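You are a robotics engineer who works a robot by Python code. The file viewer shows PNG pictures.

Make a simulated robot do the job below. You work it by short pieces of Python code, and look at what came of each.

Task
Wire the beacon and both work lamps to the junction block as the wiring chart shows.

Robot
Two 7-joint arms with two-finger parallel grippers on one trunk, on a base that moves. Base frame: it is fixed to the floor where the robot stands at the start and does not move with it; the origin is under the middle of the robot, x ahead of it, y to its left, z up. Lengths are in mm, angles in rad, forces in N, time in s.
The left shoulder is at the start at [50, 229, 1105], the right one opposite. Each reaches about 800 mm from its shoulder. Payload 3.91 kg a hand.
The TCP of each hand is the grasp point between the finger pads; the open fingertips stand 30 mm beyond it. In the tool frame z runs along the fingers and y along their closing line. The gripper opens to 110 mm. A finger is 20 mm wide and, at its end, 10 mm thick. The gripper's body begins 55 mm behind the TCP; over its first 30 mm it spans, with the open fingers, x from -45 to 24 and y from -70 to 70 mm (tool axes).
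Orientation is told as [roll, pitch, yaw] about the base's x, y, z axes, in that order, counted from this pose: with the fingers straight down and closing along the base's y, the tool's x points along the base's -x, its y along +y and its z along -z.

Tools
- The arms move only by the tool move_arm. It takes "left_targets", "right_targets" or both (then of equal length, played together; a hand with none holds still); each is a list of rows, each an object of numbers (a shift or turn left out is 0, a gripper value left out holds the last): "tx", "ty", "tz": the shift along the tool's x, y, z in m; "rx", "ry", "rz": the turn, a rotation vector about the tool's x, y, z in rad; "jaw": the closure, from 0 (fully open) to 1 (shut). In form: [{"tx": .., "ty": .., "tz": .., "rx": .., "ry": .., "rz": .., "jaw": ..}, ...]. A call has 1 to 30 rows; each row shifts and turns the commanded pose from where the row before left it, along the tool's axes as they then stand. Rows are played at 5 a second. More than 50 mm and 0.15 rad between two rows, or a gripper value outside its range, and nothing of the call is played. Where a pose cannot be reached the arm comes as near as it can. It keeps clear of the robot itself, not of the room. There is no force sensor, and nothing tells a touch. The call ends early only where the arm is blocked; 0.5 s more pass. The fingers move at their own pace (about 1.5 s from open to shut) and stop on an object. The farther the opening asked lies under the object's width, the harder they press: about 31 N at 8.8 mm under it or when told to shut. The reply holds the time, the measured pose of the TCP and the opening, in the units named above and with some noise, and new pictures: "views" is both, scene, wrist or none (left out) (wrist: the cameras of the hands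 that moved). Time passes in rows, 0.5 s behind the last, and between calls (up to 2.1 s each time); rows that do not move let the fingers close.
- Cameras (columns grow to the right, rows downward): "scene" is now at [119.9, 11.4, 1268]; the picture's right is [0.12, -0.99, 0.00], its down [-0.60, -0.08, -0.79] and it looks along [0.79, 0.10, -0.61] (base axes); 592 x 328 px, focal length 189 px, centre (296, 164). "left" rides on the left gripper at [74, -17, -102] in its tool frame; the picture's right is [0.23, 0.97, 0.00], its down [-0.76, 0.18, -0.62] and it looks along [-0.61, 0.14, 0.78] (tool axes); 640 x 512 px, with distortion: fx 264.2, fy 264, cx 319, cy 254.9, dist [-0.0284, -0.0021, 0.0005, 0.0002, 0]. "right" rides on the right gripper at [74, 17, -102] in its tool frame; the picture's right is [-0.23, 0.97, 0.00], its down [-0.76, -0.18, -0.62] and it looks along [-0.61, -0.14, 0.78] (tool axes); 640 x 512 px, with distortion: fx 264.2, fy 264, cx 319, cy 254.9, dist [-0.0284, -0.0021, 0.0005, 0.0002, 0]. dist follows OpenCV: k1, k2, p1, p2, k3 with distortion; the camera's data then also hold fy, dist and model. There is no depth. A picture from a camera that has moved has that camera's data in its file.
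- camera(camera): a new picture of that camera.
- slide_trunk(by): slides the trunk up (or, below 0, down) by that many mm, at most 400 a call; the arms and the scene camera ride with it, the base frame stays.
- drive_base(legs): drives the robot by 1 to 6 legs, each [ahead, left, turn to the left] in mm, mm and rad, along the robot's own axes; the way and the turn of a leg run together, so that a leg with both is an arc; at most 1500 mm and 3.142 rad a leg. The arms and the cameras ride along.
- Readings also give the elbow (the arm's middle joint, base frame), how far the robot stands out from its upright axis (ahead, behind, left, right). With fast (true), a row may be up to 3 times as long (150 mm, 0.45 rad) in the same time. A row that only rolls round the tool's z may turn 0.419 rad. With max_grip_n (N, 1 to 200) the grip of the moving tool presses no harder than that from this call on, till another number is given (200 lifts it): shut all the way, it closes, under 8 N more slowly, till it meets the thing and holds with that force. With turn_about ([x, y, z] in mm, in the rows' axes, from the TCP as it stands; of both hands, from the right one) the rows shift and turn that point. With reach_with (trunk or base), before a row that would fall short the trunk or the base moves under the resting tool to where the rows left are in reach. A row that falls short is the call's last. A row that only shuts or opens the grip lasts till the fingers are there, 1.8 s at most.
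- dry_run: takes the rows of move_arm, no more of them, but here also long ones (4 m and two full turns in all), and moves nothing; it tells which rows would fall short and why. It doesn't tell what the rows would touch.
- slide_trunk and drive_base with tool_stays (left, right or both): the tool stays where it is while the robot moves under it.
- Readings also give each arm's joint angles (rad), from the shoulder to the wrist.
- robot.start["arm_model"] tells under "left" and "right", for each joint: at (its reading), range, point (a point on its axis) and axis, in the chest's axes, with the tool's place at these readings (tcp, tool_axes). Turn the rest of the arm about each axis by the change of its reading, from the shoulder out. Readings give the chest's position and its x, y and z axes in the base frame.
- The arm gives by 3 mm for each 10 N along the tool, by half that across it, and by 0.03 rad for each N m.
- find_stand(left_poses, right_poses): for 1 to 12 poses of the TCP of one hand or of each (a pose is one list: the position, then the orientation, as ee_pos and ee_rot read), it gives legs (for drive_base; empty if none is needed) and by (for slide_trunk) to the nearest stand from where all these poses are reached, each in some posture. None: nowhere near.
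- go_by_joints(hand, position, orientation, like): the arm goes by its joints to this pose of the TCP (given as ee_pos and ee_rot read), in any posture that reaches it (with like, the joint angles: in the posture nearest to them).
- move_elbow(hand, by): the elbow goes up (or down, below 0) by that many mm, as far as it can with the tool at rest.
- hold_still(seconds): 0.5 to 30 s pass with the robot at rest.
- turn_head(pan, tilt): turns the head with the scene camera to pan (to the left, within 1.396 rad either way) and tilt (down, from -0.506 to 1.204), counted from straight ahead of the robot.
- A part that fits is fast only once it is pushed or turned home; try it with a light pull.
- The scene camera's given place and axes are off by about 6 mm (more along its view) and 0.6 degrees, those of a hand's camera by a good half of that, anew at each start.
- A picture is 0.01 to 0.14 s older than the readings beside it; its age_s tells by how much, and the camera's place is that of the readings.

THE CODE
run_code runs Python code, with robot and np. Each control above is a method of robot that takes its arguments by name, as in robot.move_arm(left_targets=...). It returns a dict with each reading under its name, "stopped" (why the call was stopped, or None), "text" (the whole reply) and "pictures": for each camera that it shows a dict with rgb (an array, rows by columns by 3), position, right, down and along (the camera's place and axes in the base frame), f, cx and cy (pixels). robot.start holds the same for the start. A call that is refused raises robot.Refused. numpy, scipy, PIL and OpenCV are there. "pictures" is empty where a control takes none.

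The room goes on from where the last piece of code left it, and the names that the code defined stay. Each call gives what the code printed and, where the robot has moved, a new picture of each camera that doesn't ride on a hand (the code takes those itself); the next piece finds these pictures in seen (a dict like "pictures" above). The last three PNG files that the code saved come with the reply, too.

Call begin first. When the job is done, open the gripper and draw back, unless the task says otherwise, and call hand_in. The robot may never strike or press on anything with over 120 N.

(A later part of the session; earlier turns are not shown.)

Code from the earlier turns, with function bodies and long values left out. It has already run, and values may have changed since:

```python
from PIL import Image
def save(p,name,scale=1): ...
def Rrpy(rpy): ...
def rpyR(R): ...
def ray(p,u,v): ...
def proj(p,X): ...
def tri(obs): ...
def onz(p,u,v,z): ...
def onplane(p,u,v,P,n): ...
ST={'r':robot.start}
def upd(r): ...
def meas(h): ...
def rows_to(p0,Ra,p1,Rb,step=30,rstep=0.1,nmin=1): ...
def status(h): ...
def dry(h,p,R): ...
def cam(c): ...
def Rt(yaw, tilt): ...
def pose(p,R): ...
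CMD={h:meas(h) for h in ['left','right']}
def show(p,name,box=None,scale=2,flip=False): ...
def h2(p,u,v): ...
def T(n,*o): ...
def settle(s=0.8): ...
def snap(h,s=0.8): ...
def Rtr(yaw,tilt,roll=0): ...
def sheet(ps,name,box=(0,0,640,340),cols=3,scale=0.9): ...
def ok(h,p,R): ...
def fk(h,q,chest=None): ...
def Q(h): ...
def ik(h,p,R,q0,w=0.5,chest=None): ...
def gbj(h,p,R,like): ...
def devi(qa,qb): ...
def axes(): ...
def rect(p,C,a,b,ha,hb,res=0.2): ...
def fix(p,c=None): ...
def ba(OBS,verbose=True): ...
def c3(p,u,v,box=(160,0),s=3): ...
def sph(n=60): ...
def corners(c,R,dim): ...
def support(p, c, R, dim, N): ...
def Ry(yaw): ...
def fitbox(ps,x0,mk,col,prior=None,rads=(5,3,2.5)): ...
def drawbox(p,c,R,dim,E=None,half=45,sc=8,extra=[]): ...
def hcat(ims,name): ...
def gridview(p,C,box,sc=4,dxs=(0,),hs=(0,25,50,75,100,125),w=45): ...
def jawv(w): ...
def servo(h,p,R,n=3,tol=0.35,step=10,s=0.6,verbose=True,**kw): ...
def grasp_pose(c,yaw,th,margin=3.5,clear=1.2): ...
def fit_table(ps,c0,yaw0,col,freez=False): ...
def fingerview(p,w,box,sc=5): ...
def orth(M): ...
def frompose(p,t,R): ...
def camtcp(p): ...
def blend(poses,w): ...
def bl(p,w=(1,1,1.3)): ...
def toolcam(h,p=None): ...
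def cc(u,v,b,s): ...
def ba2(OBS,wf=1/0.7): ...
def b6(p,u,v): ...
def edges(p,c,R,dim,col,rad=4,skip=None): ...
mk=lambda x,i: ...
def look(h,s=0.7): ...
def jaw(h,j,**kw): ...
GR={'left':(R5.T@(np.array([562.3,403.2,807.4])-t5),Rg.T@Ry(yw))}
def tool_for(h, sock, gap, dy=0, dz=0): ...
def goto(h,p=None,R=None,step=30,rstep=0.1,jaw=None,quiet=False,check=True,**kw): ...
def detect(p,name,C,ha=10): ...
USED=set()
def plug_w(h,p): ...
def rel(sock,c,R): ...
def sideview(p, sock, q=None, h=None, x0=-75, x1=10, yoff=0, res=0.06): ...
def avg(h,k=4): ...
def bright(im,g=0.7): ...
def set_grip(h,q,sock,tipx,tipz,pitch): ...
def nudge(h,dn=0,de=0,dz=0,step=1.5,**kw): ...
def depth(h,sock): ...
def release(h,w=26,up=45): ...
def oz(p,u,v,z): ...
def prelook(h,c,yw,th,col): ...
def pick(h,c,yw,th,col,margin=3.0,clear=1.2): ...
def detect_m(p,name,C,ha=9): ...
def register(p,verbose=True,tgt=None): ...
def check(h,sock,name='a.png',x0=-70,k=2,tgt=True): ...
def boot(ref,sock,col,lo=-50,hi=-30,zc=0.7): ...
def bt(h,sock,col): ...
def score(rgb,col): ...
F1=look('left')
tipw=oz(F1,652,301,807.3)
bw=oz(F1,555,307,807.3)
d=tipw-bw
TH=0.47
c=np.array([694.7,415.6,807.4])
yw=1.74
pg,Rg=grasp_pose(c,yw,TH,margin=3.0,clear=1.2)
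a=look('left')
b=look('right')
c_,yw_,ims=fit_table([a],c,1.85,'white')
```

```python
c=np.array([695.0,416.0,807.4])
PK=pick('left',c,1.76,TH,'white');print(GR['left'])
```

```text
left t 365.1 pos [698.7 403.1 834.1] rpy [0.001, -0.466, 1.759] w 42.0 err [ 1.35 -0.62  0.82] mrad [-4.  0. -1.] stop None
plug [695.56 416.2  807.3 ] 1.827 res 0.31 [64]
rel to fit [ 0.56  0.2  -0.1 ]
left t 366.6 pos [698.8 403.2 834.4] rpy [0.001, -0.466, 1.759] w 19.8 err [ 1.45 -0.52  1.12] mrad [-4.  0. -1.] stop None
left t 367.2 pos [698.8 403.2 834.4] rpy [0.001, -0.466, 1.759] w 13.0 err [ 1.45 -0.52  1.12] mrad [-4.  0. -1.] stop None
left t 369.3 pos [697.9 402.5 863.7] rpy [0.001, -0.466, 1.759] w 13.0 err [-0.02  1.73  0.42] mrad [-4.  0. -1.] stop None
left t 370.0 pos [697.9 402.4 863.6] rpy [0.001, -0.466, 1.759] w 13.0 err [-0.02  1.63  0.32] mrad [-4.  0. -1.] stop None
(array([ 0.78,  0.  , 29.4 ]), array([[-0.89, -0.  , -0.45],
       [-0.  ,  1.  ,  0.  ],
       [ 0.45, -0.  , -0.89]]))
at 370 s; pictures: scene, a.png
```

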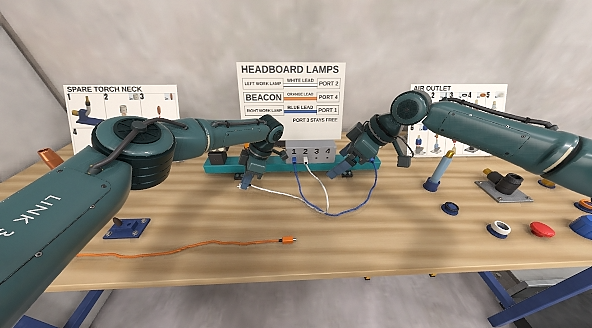

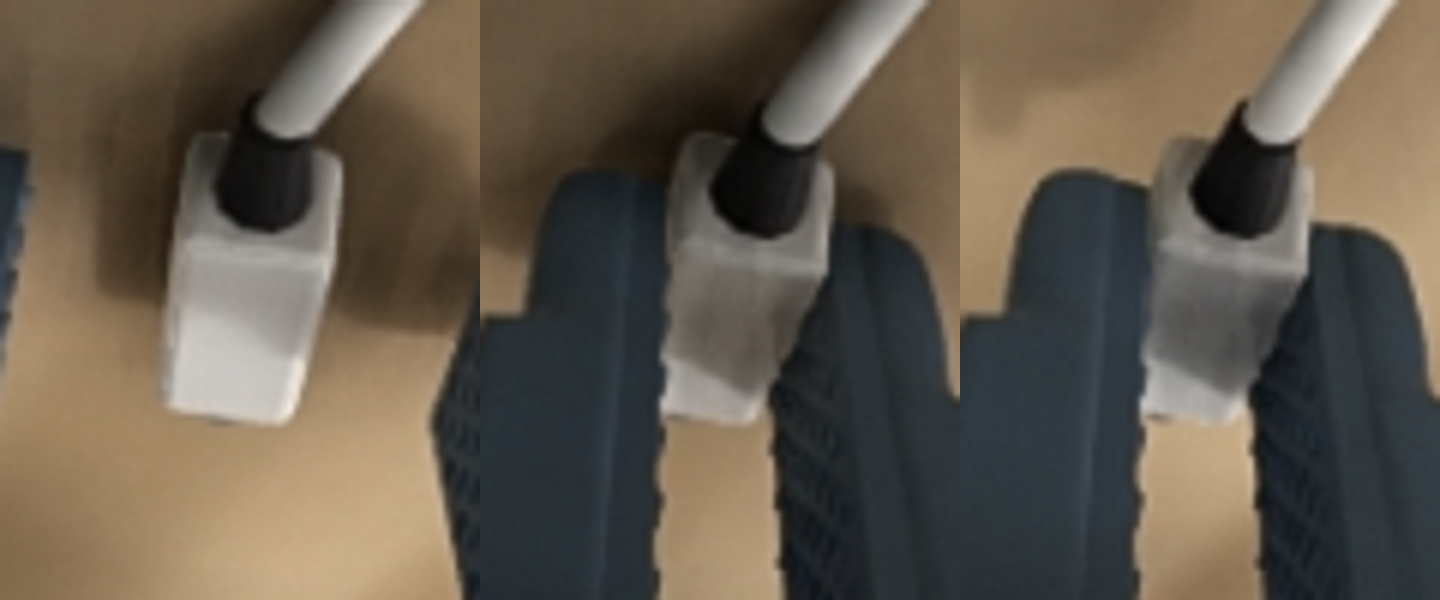

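```python
goto('left',[630,400,900],Rt(1.5,TH),step=12)
b1=look('right')
goto('left',[630,460,930],Rt(1.0,TH),step=12)
b2=look('right')
sheet([b1,b2],'a.png',box=(120,0,600,320),cols=2,scale=1.8)
```

```text
left t 371.9 pos [632.2 400.9 899.7] rpy [0.002, -0.467, 1.495] w 13.0 err [ 2.2  0.9 -0.3] mrad [-3.  2. -4.] stop None
left t 374.2 pos [630.3 461.6 929.4] rpy [0.0, -0.465, 0.997] w 13.0 err [ 0.3  1.6 -0.6] mrad [-4.  3. -3.] stop None
at 375 s; pictures: scene, a.png
```

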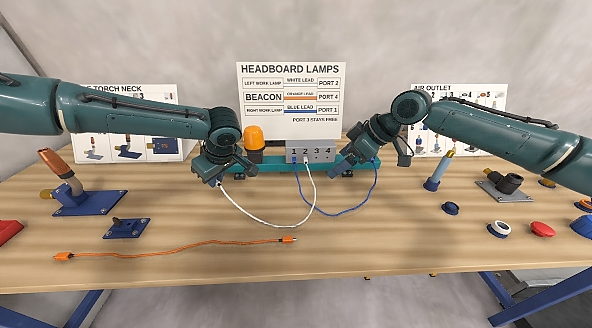

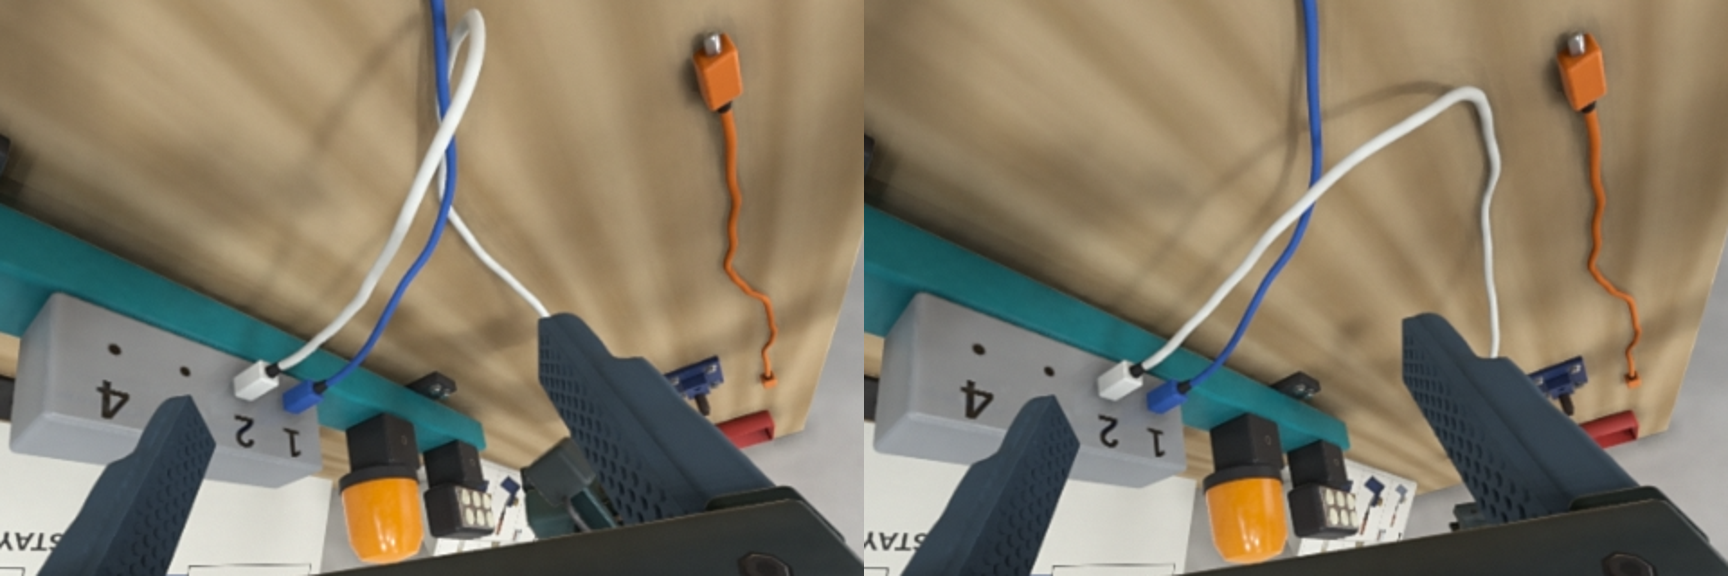

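```python
goto('left',[680,505,910],Rt(0.4,TH),step=12)
p,R=tool_for('left','ll',22);goto('left',p,R,step=12);print(Q('left'),ok('left',*tool_for('left','ll',-18)))
goto('right',[670,300,990],Rt(1.2,0.7),jaw=jawv(85))
goto('right',[692,398,930],Rt(1.25,0.7),step=15)
a,b=check('left','ll',x0=-75);show(b,'b.png')
```

```text
left t 376.5 pos [681.8 506.  910.8] rpy [-0.001, -0.47, 0.396] w 13.0 err [1.8 1.  0.8] mrad [-1. -0. -4.] stop None
left t 377.9 pos [730.7 523.  900.4] rpy [-0.003, -0.472, 0.048] w 13.0 err [ 1.97  0.4  -0.14] mrad [-3. -2.  0.] stop None
[ 1.84  0.71 -2.12  1.44  1.47 -0.9   0.85] True
right t 379.7 pos [670.3 299.6 991. ] rpy [0.0, -0.698, 1.2] w 85.4 err [ 0.3 -0.4  1. ] mrad [-2.  1. -0.] stop None
right t 381.8 pos [691.7 397.2 929.8] rpy [0.003, -0.696, 1.247] w 85.4 err [-0.3 -0.8 -0.2] mrad [-3.  3. -1.] stop None
tgt score 0.97 [-0.01  0.2   0.  ]
reg left ['be', 'll'] [-0.15 -0.21  0.09 -0.28 -0.02 -0.11] res/sig [-0.2  0.1  0.  -0.1]
tgt score 0.89 [-0.15  3.2   0.2 ]
reg right ['be', 'll'] [ 0.92 -1.6  -0.53 -1.06 -0.01 -0.94] res/sig [-0.9  0.1 -0.1 -0.3]
gap,dy,dz [21.24  0.43  0.33] ang [0.001, 0.001] T-CMD [0.71 0.46 0.28] w 13.0
at 384 s; pictures: scene, a.png, dbg.png, b.png
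```

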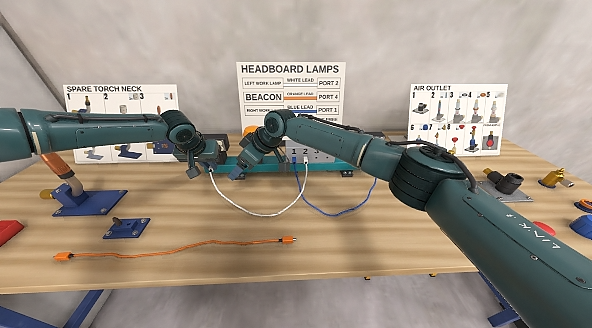

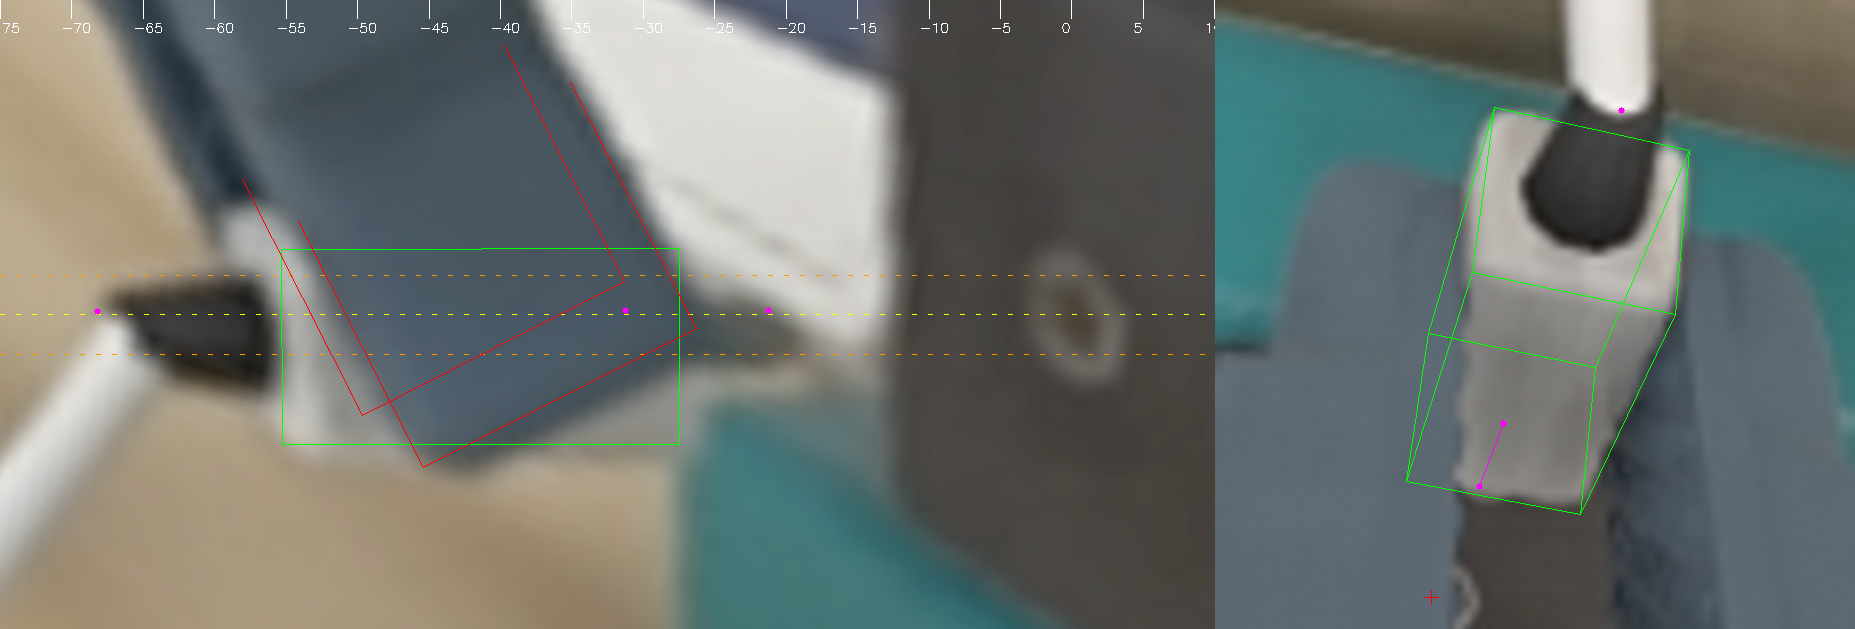

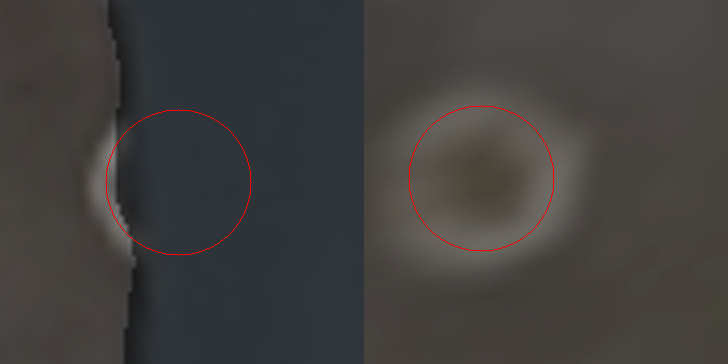

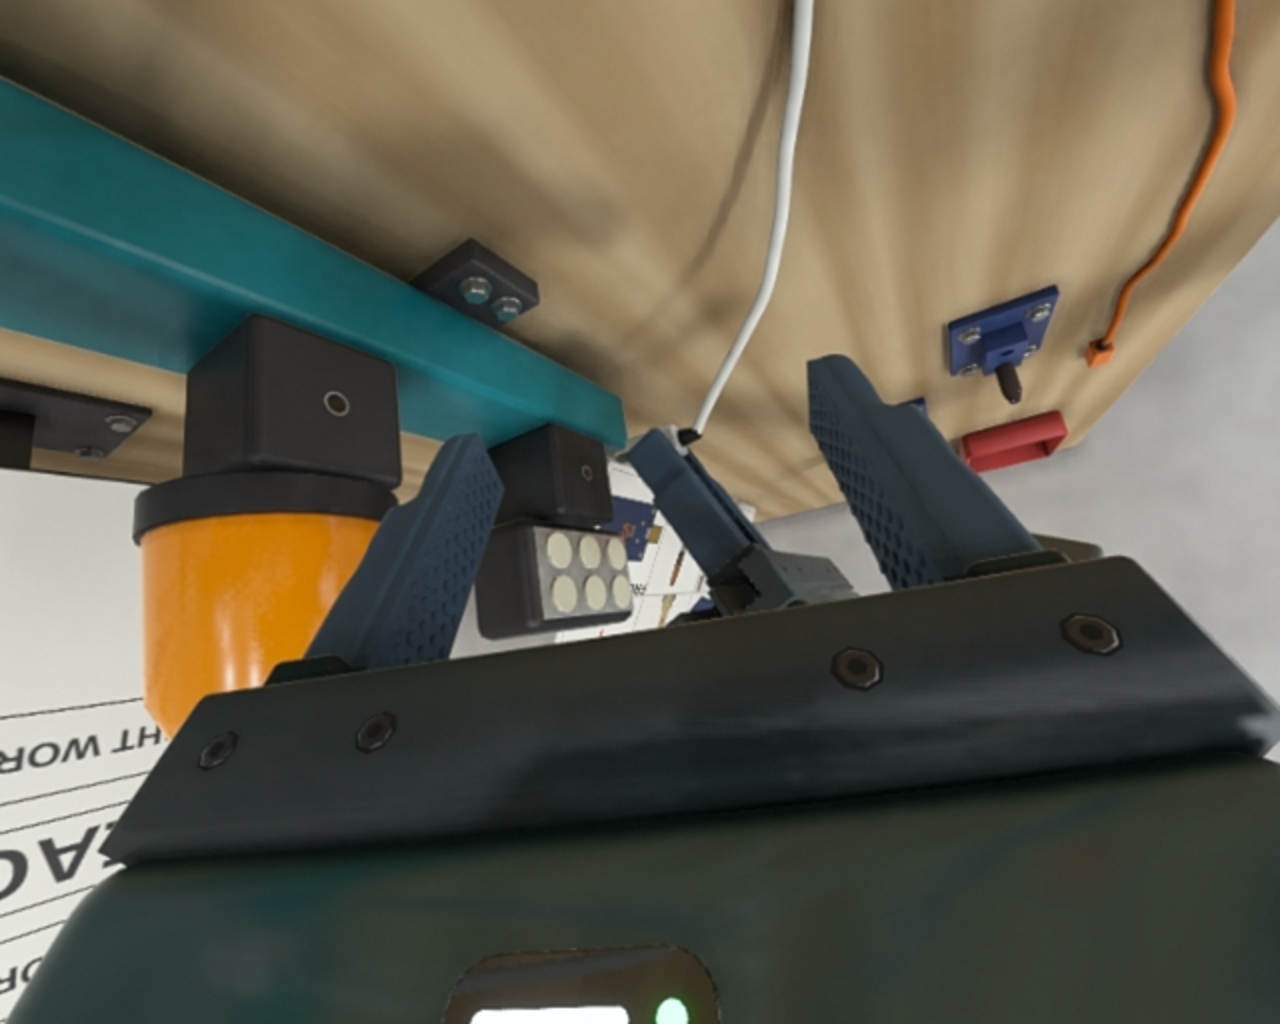

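```python
set_grip('left',a,'ll',-18.6,-1.55,-0.003)
nudge('left',11,-0.7,1.55,step=2.5)
a,b=check('left','ll')
```

```text
grip [-0.76 -0.   32.17] tilt 0.47432991721681944
tgt score 0.29 [ 0.02 -0.4   0.2 ]
reg left ['be'] [ 0.13  0.22 -0.03  0.06 -0.01  0.18] res/sig [0.1 0. ]
tgt score 0.82 [-0.15  3.3   0.1 ]
reg right ['be', 'll'] [ 0.93 -1.63 -0.52 -0.8  -0.01 -1.09] res/sig [-0.9 -0.1 -0.1 -0.1]
gap,dy,dz [ 7.44 -0.49 -0.37] ang [0.001, -0.003] T-CMD [ 0.88  0.24 -0.09] w 13.0
at 388 s; pictures: scene, a.png, dbg.png
```

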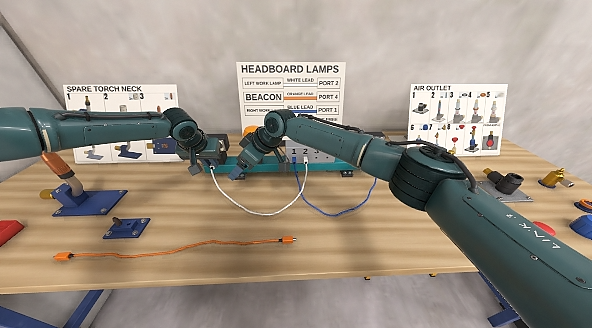

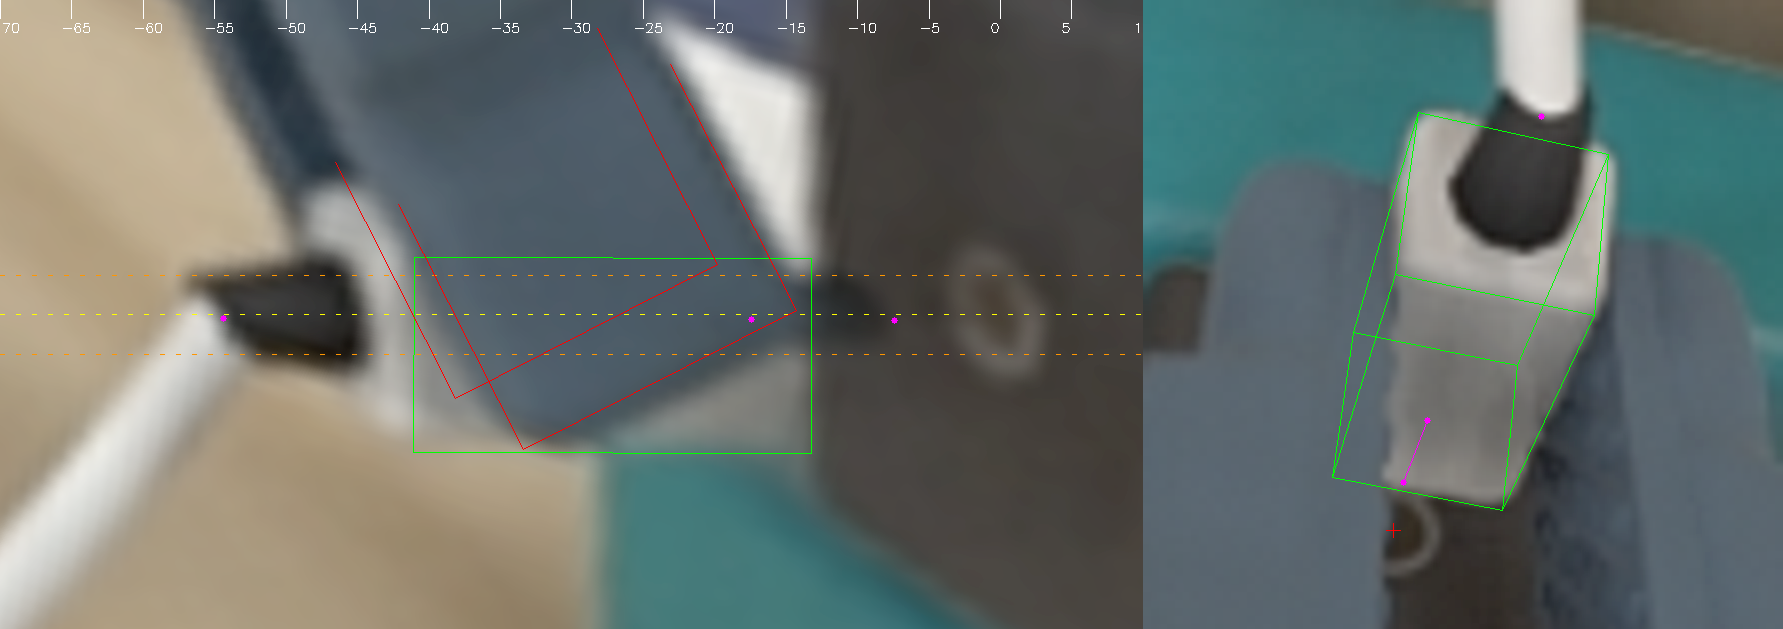

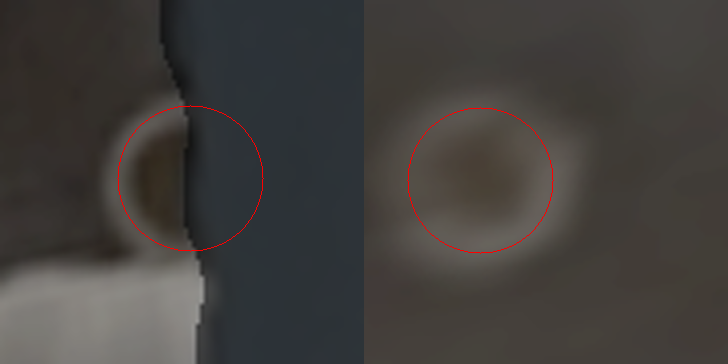

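```python
nudge('left',12,0,0,step=1.3)
a,b=check('left','ll',tgt=False)
```

```text
gap,dy,dz [-2.96 -0.23 -0.35] ang [0.002, -0.006] T-CMD [-0.64  0.39  0.05] w 13.0
at 393 s; pictures: scene, a.png
```

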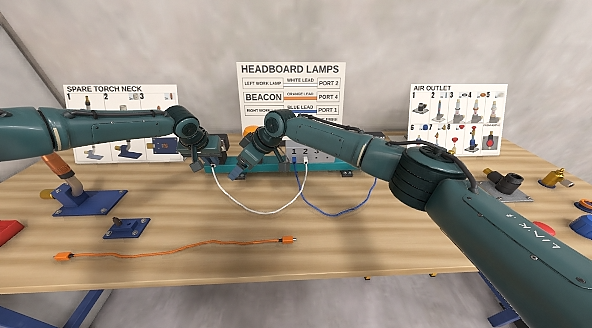

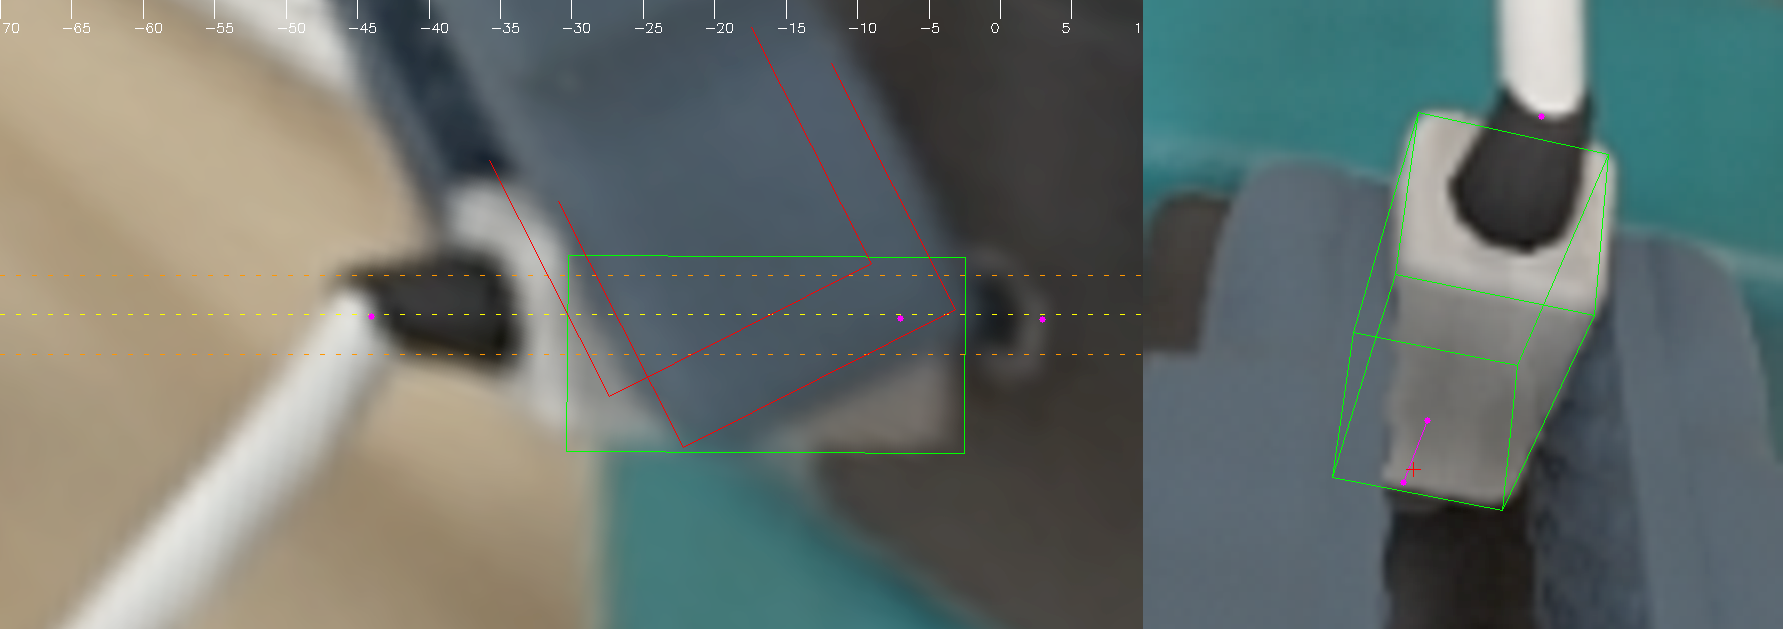

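```python
_score=score
def score(rgb,col):
    if col=='dark': return -rgb.astype(float).max(2)
    return _score(rgb,col)
def rear(h,sock):
    o='right' if h=='left' else 'left'
    b=register(look(o),False);x=boot(b,sock,'dark',lo=-38,hi=-21,zc=0.3);n,e,z=axes()
    print('rear face',x,'reading lag',round(float((CMD[h][0]-meas(h)[0])@n),1),'w',ST['r'][h+'_gripper_width']);return x,b
rear('left','ll')
for d in [6,3,2,1.5]:
    nudge('left',d,step=1);x,b=rear('left','ll')
a,b=check('left','ll',tgt=False)
```

```text
rear face -33.44 reading lag 0.9 w 13.0
rear face -29.93 reading lag 2.4 w 13.0
rear face -26.43 reading lag 2.6 w 13.0
rear face -25.55 reading lag 2.1 w 13.0
rear face -25.22 reading lag 3.5 w 13.0
gap,dy,dz [-11.99  -1.14  -1.07] ang [0.001, -0.015] T-CMD [-3.82 -0.67 -0.34] w 13.0
at 405 s; pictures: scene, a.png
```

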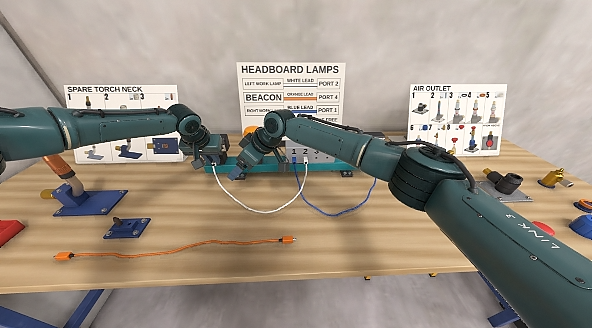

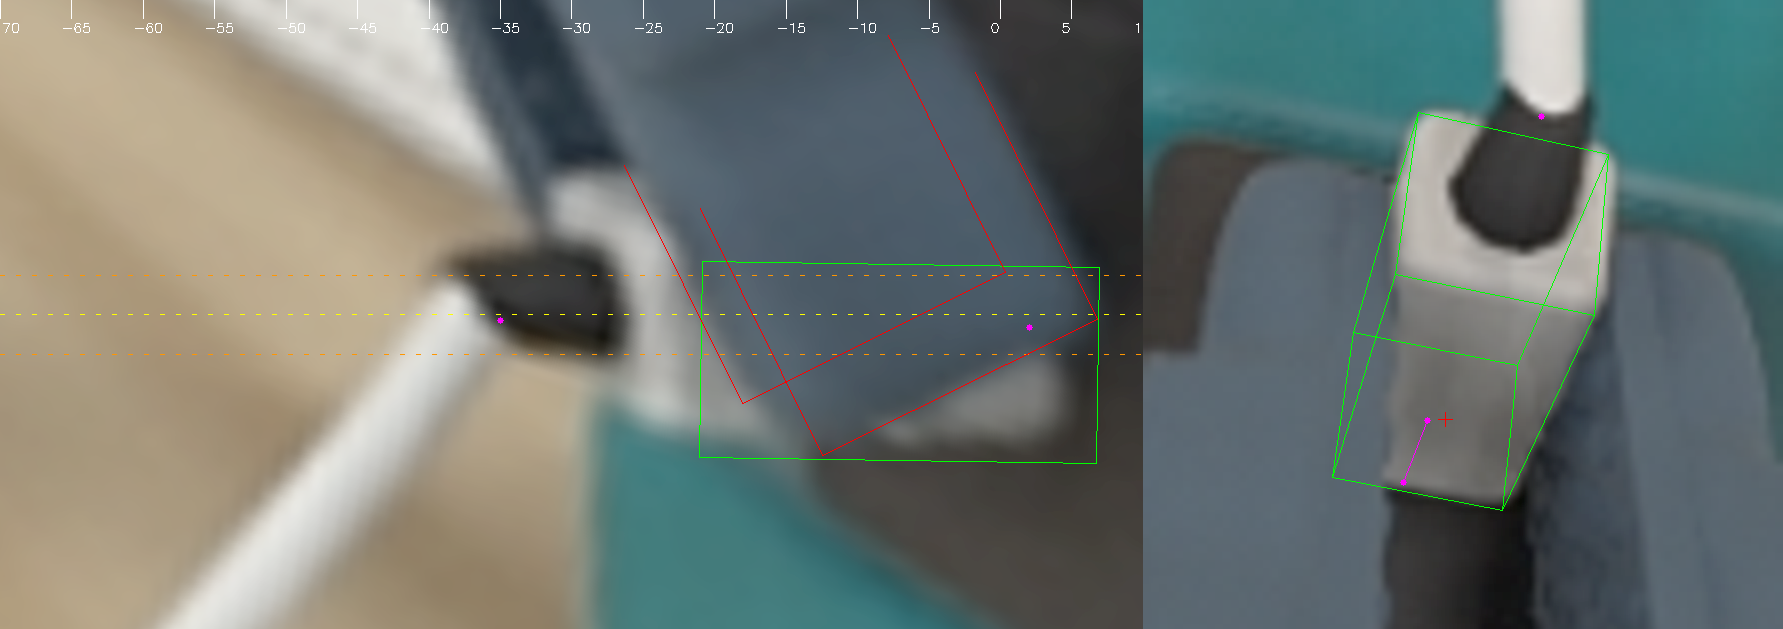

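```python
nudge('left',1.2,step=1);rear('left','ll')
nudge('left',-6.8,step=1.5);rear('left','ll')
nudge('left',-2.2,step=1);rear('left','ll')
nudge('left',7,step=1.3);rear('left','ll')
nudge('left',-4.8,step=1.3);rear('left','ll')
release('left');USED.add('ll')
x,b=rear('left','ll')
a=look('left')
Image.fromarray(bright(sideview(b,'ll',x0=-70))).save('a.png');show(a,'b.png')
```

```text
rear face -25.2 reading lag 4.6 w 13.0
rear face -25.58 reading lag -1.8 w 13.0
rear face -25.73 reading lag -3.7 w 13.0
rear face -25.59 reading lag 2.9 w 13.0
rear face -25.62 reading lag -1.7 w 13.0
left t 417.8 pos [759.5 525.  903.3] rpy [-0.003, -0.469, 0.05] w 26.0 err [0.87 1.72 1.21] mrad [-3.  1.  2.] stop None
left t 420.1 pos [731.9 522.9 942.2] rpy [-0.003, -0.469, 0.05] w 26.0 err [ 1.62  0.93 -0.01] mrad [-3.  1.  2.] stop None
rear face -25.61 reading lag -2.0 w 26.0
at 422 s; pictures: scene, a.png, b.png
```

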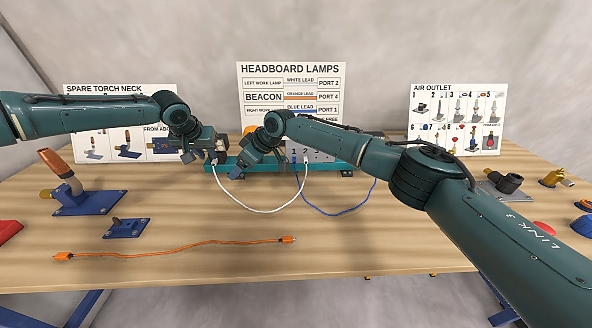

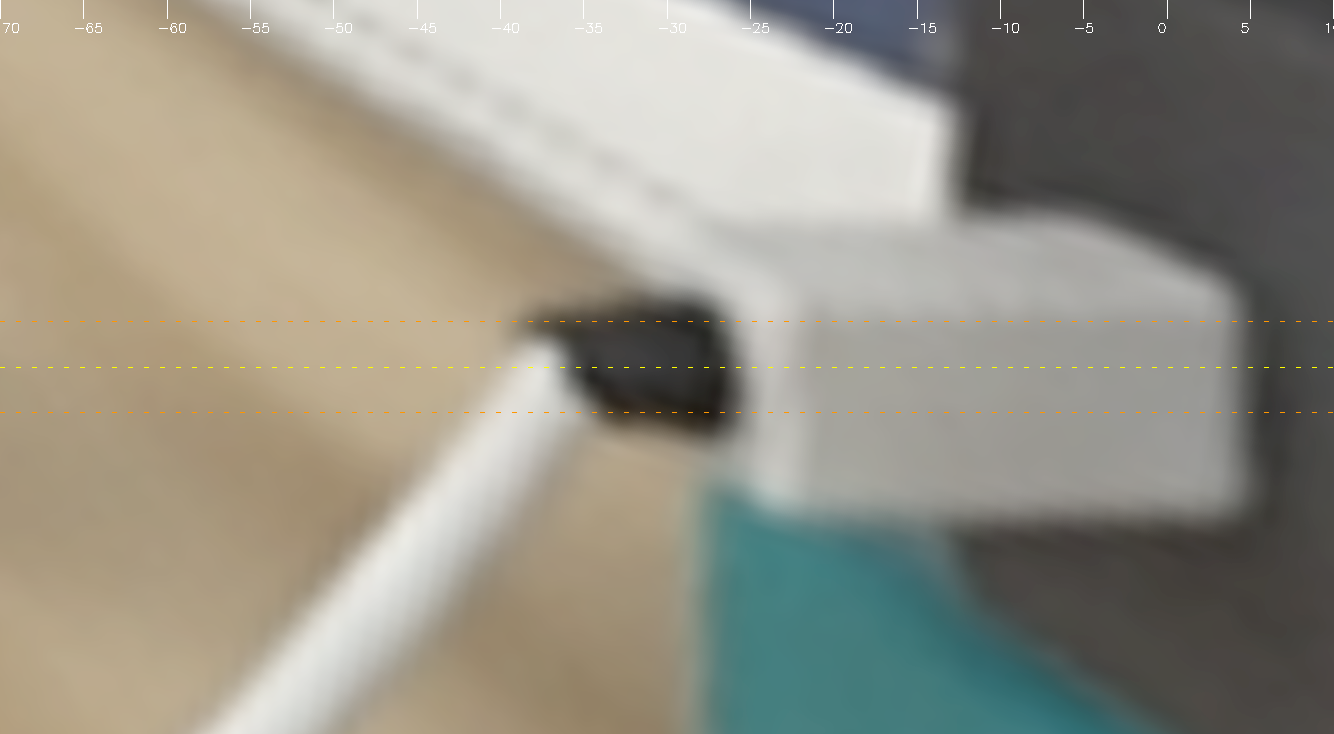

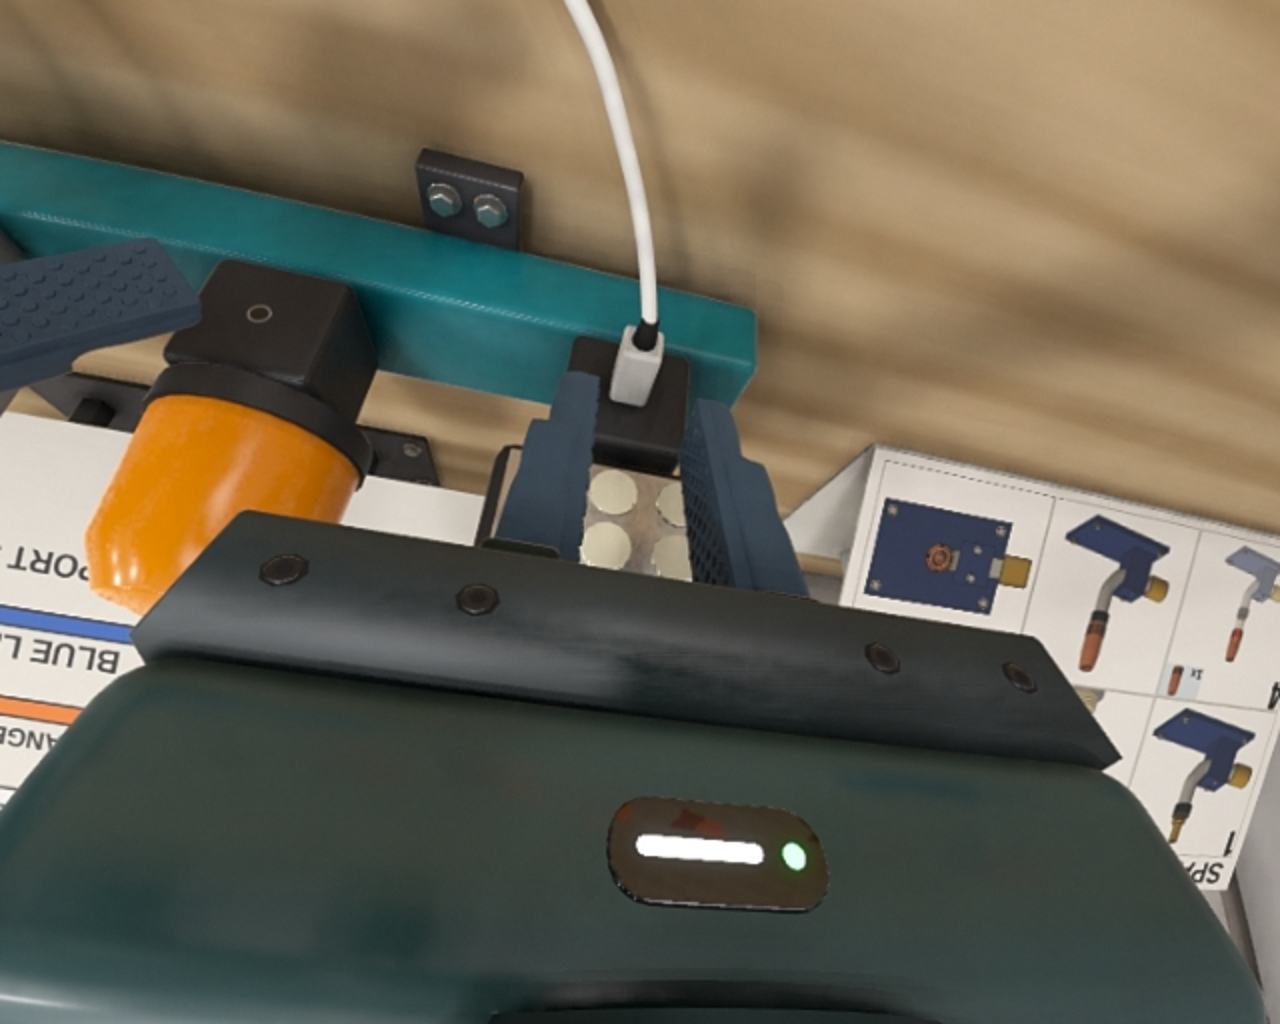

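```python
goto('left',[660,560,1030],Rt(0,0.4))
goto('left',[600,640,1120],Rt(-0.6,0.4))
goto('right',[640,330,1000],Rt(1.0,0.5))
goto('right',[560,270,970],Rt(0,0.1))
G1=look('right');show(G1,'a.png');show(look('left'),'b.png')
```

```text
left t 423.5 pos [ 662.3  558.8 1028.6] rpy [-0.003, -0.396, -0.001] w 26.0 err [ 2.3 -1.2 -1.4] mrad [-3.  4. -2.] stop None
left t 425.1 pos [ 601.2  640.8 1120.3] rpy [-0.003, -0.406, -0.604] w 26.0 err [1.2 0.8 0.3] mrad [-6. -3. -5.] stop None
right t 426.4 pos [ 639.3  329.3 1001.2] rpy [-0.001, -0.504, 1.001] w 85.4 err [-0.7 -0.7  1.2] mrad [ 3. -3.  1.] stop None
right t 429.1 pos [559.4 270.1 971. ] rpy [-0.004, -0.098, -0.004] w 85.4 err [-0.6  0.1  1. ] mrad [-4.  2. -4.] stop None
at 430 s; pictures: scene, a.png, b.png
```

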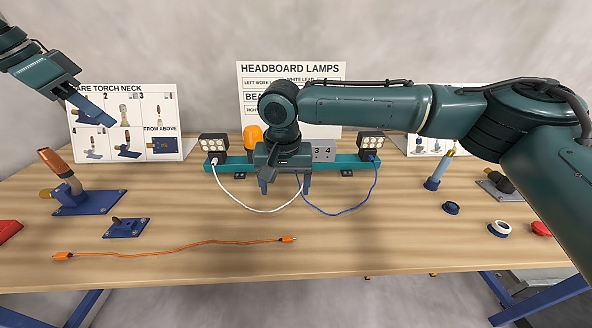

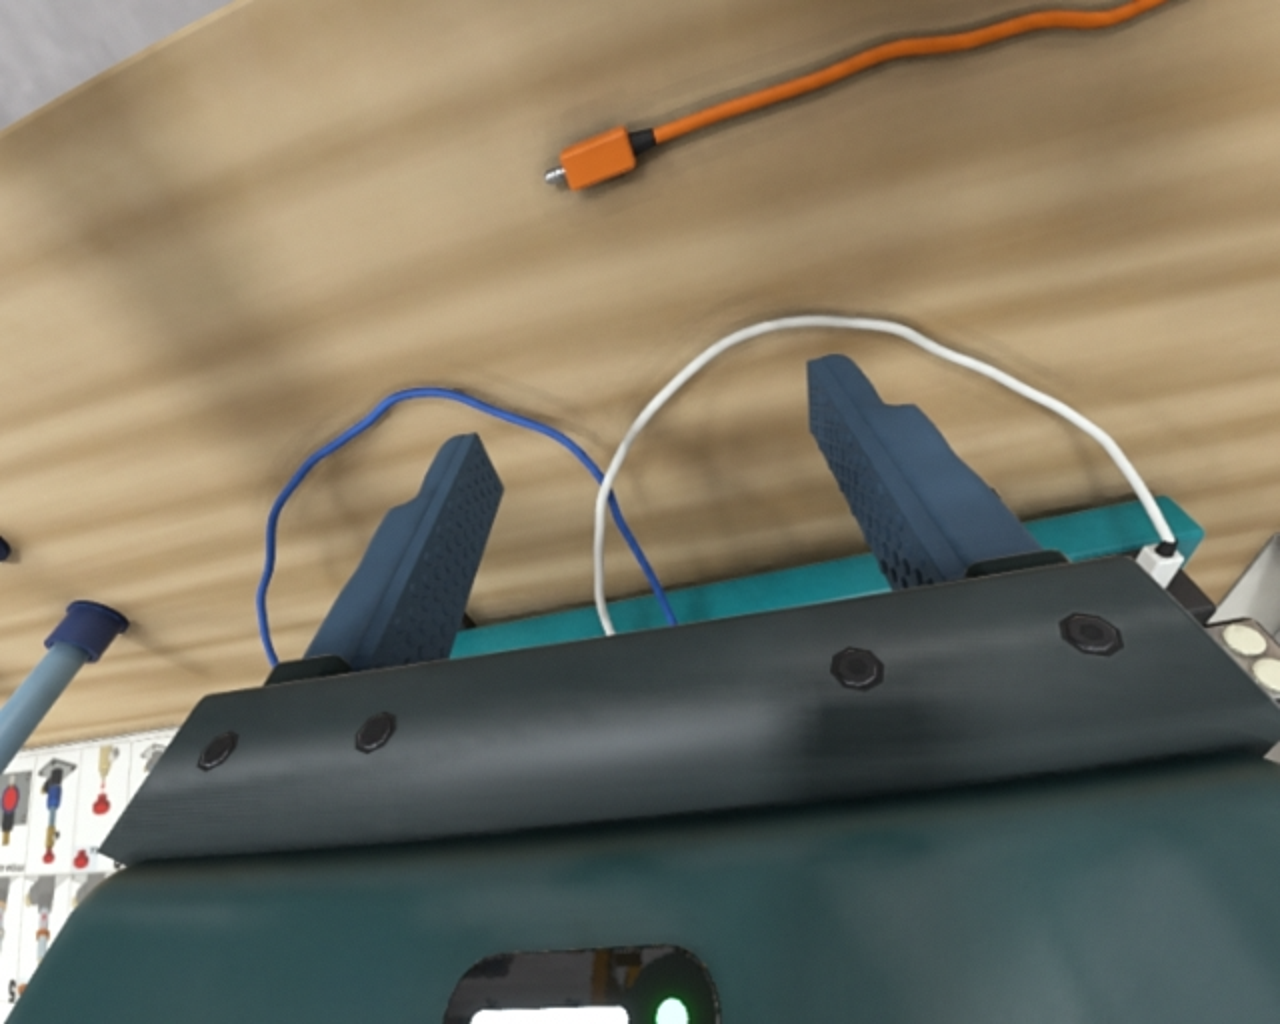

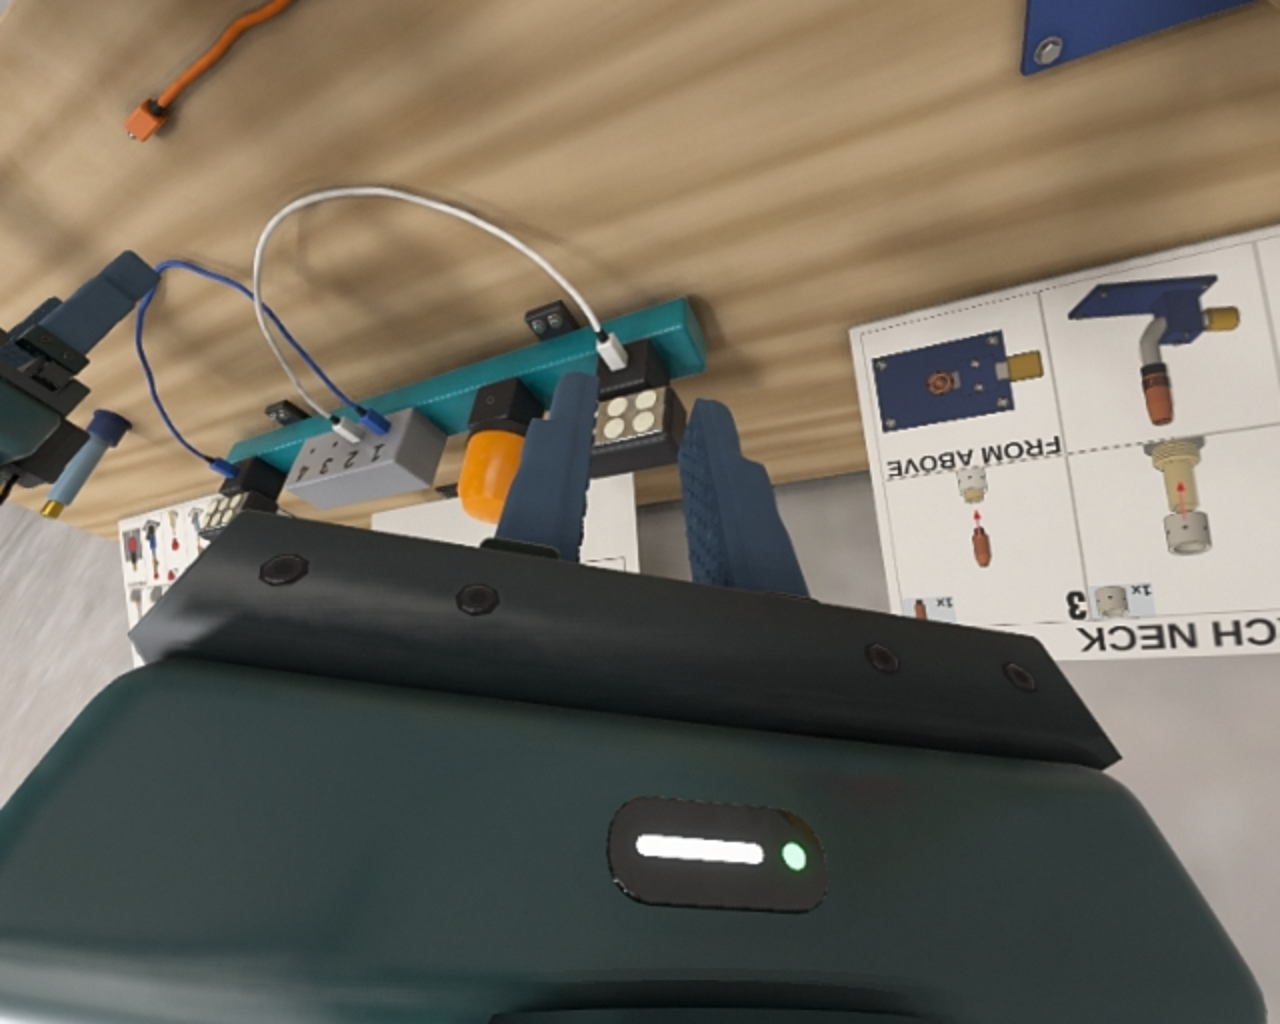

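```python
tipw=oz(G1,544,179,807.3);bw=oz(G1,654,137,807.3);print(tipw,bw,np.linalg.norm(tipw-bw))
d=tipw-bw;yw=np.arctan2(d[1],d[0]);print(yw,'white U',oz(G1,810,321,804))
c=(tipw+bw)/2
TH=0.45
goto('right',[530,270,940],Rt(-0.8,0.15),jaw=jawv(42))
goto('right',[c[0],c[1],910],Rt(yw,0.15));print(Q('right'))
c,yw=prelook('right',c,yw,TH,'orange');print(Q('right'))
```

```text
[524.88 241.94 807.3 ] [521.25 288.67 807.3 ] 46.866876043532216
-1.4931975072529504 white U [614.93 348.35 804.  ]
right t 432.8 pos [530.2 270.9 941.4] rpy [-0.007, -0.148, -0.799] w 41.8 err [0.2 0.9 1.4] mrad [-3.  6. -0.] stop None
right t 434.6 pos [524.3 266.6 910.6] rpy [-0.002, -0.152, -1.495] w 41.8 err [1.23 1.29 0.6 ] mrad [-2.  2. -2.] stop None
[ 1.76  0.12 -1.81  1.61  1.73 -1.5   2.95]
right t 435.4 pos [523.  263.3 884.2] rpy [-0.003, -0.105, -1.496] w 41.8 err [-0.3   0.93  0.54] mrad [-5.  3. -3.] stop None
right t 437.5 pos [522.1 277.5 859.7] rpy [0.0, -0.455, -1.499] w 41.8 err [-0.03  0.18  1.04] mrad [-5. -0. -6.] stop None
plug [522.81 264.51 807.3 ] -1.436 res 0.21 [66]
plug [521.93 263.64 806.27] -1.473 res 0.26 [56, 68]
[ 1.7  -0.13 -1.96  1.39  1.7  -1.64  2.97]
at 438 s; pictures: scene, a.png, b.png
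```

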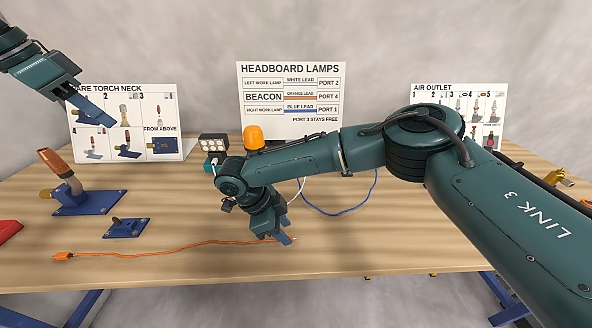

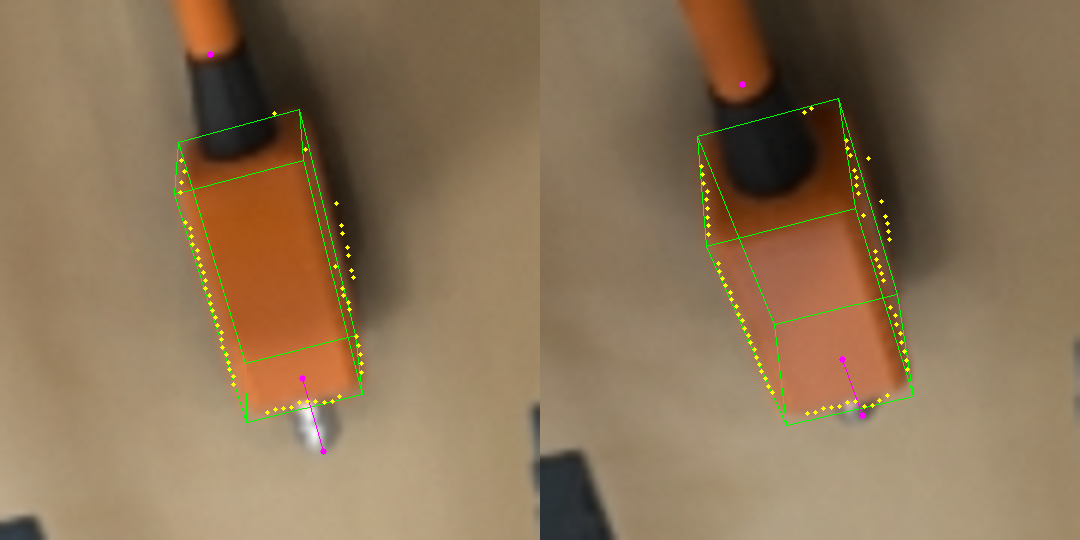

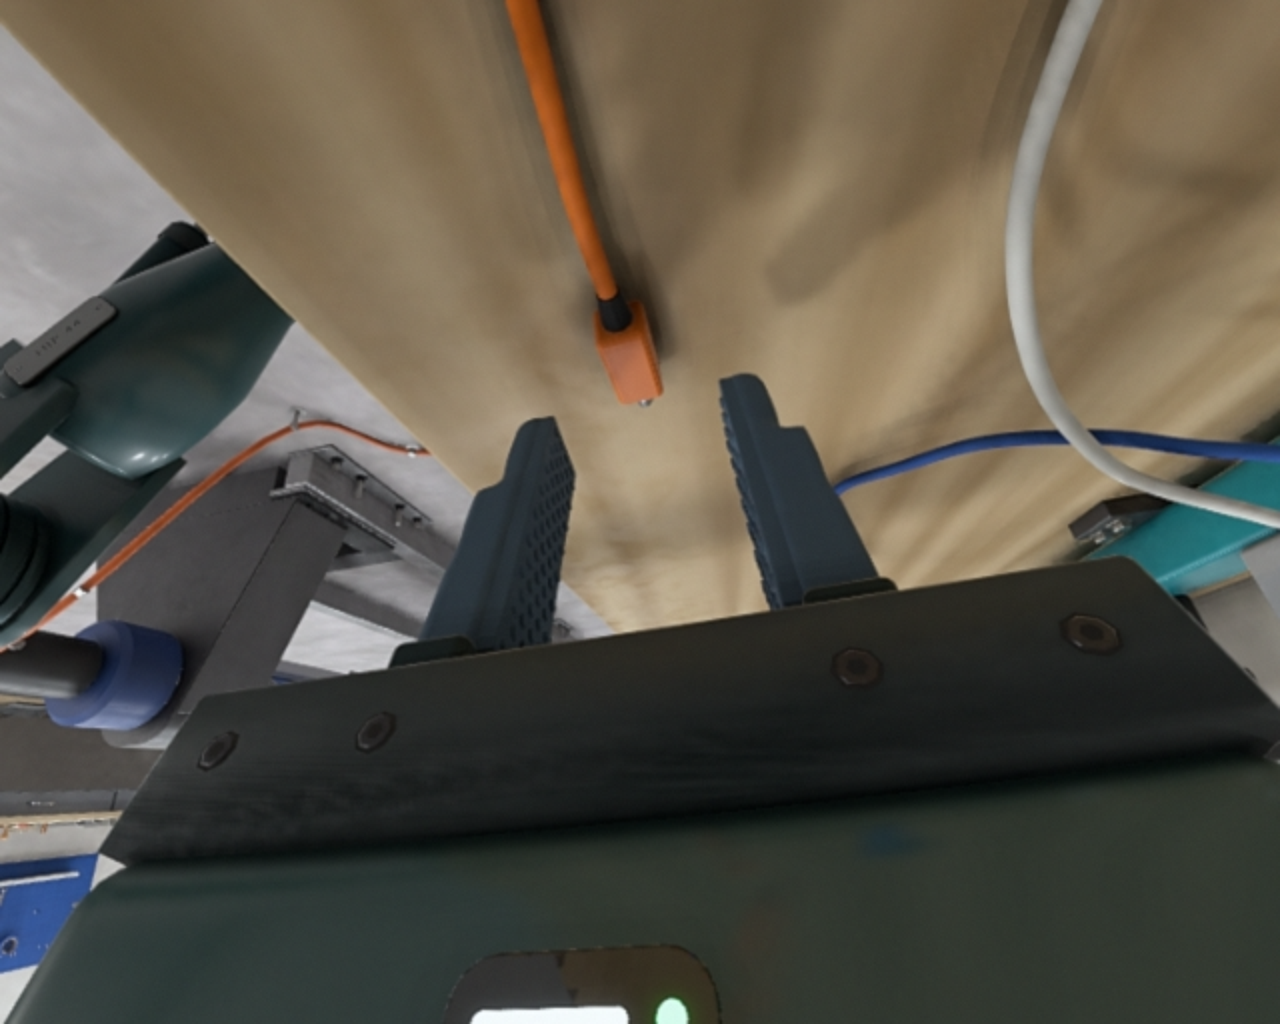

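```python
c=np.array([522.1,264.3,807.4]);yw=-1.47
PK=pick('right',c,yw,TH,'orange');print(GR['right'])
```

```text
right t 440.0 pos [520.3 276.8 832.9] rpy [-0.004, -0.451, -1.469] w 41.8 err [-0.59  0.51 -0.46] mrad [-1.  3. -1.] stop None
plug [521.88 265.38 807.3 ] -1.475 res 0.23 [69]
rel to fit [-0.22  1.08 -0.1 ]
right t 441.5 pos [520.3 276.9 833.1] rpy [-0.004, -0.451, -1.469] w 20.1 err [-0.59  0.61 -0.26] mrad [-1.  3. -1.] stop None
right t 442.1 pos [520.3 277.  833.2] rpy [-0.004, -0.451, -1.469] w 13.1 err [-0.59  0.71 -0.16] mrad [-1.  3. -1.] stop None
right t 444.0 pos [519.  278.5 863.7] rpy [-0.003, -0.451, -1.469] w 13.1 err [-1.59 -0.78  0.34] mrad [-1.  3. -0.] stop None
right t 444.7 pos [519.  278.5 863.4] rpy [-0.004, -0.451, -1.469] w 13.1 err [-1.59 -0.78  0.04] mrad [-1.  3. -1.] stop None
(array([ 1.25,  0.  , 28.95]), array([[-0.9 ,  0.  , -0.43],
       [-0.  ,  1.  ,  0.  ],
       [ 0.43,  0.  , -0.9 ]]))
at 445 s; pictures: scene, a.png
```

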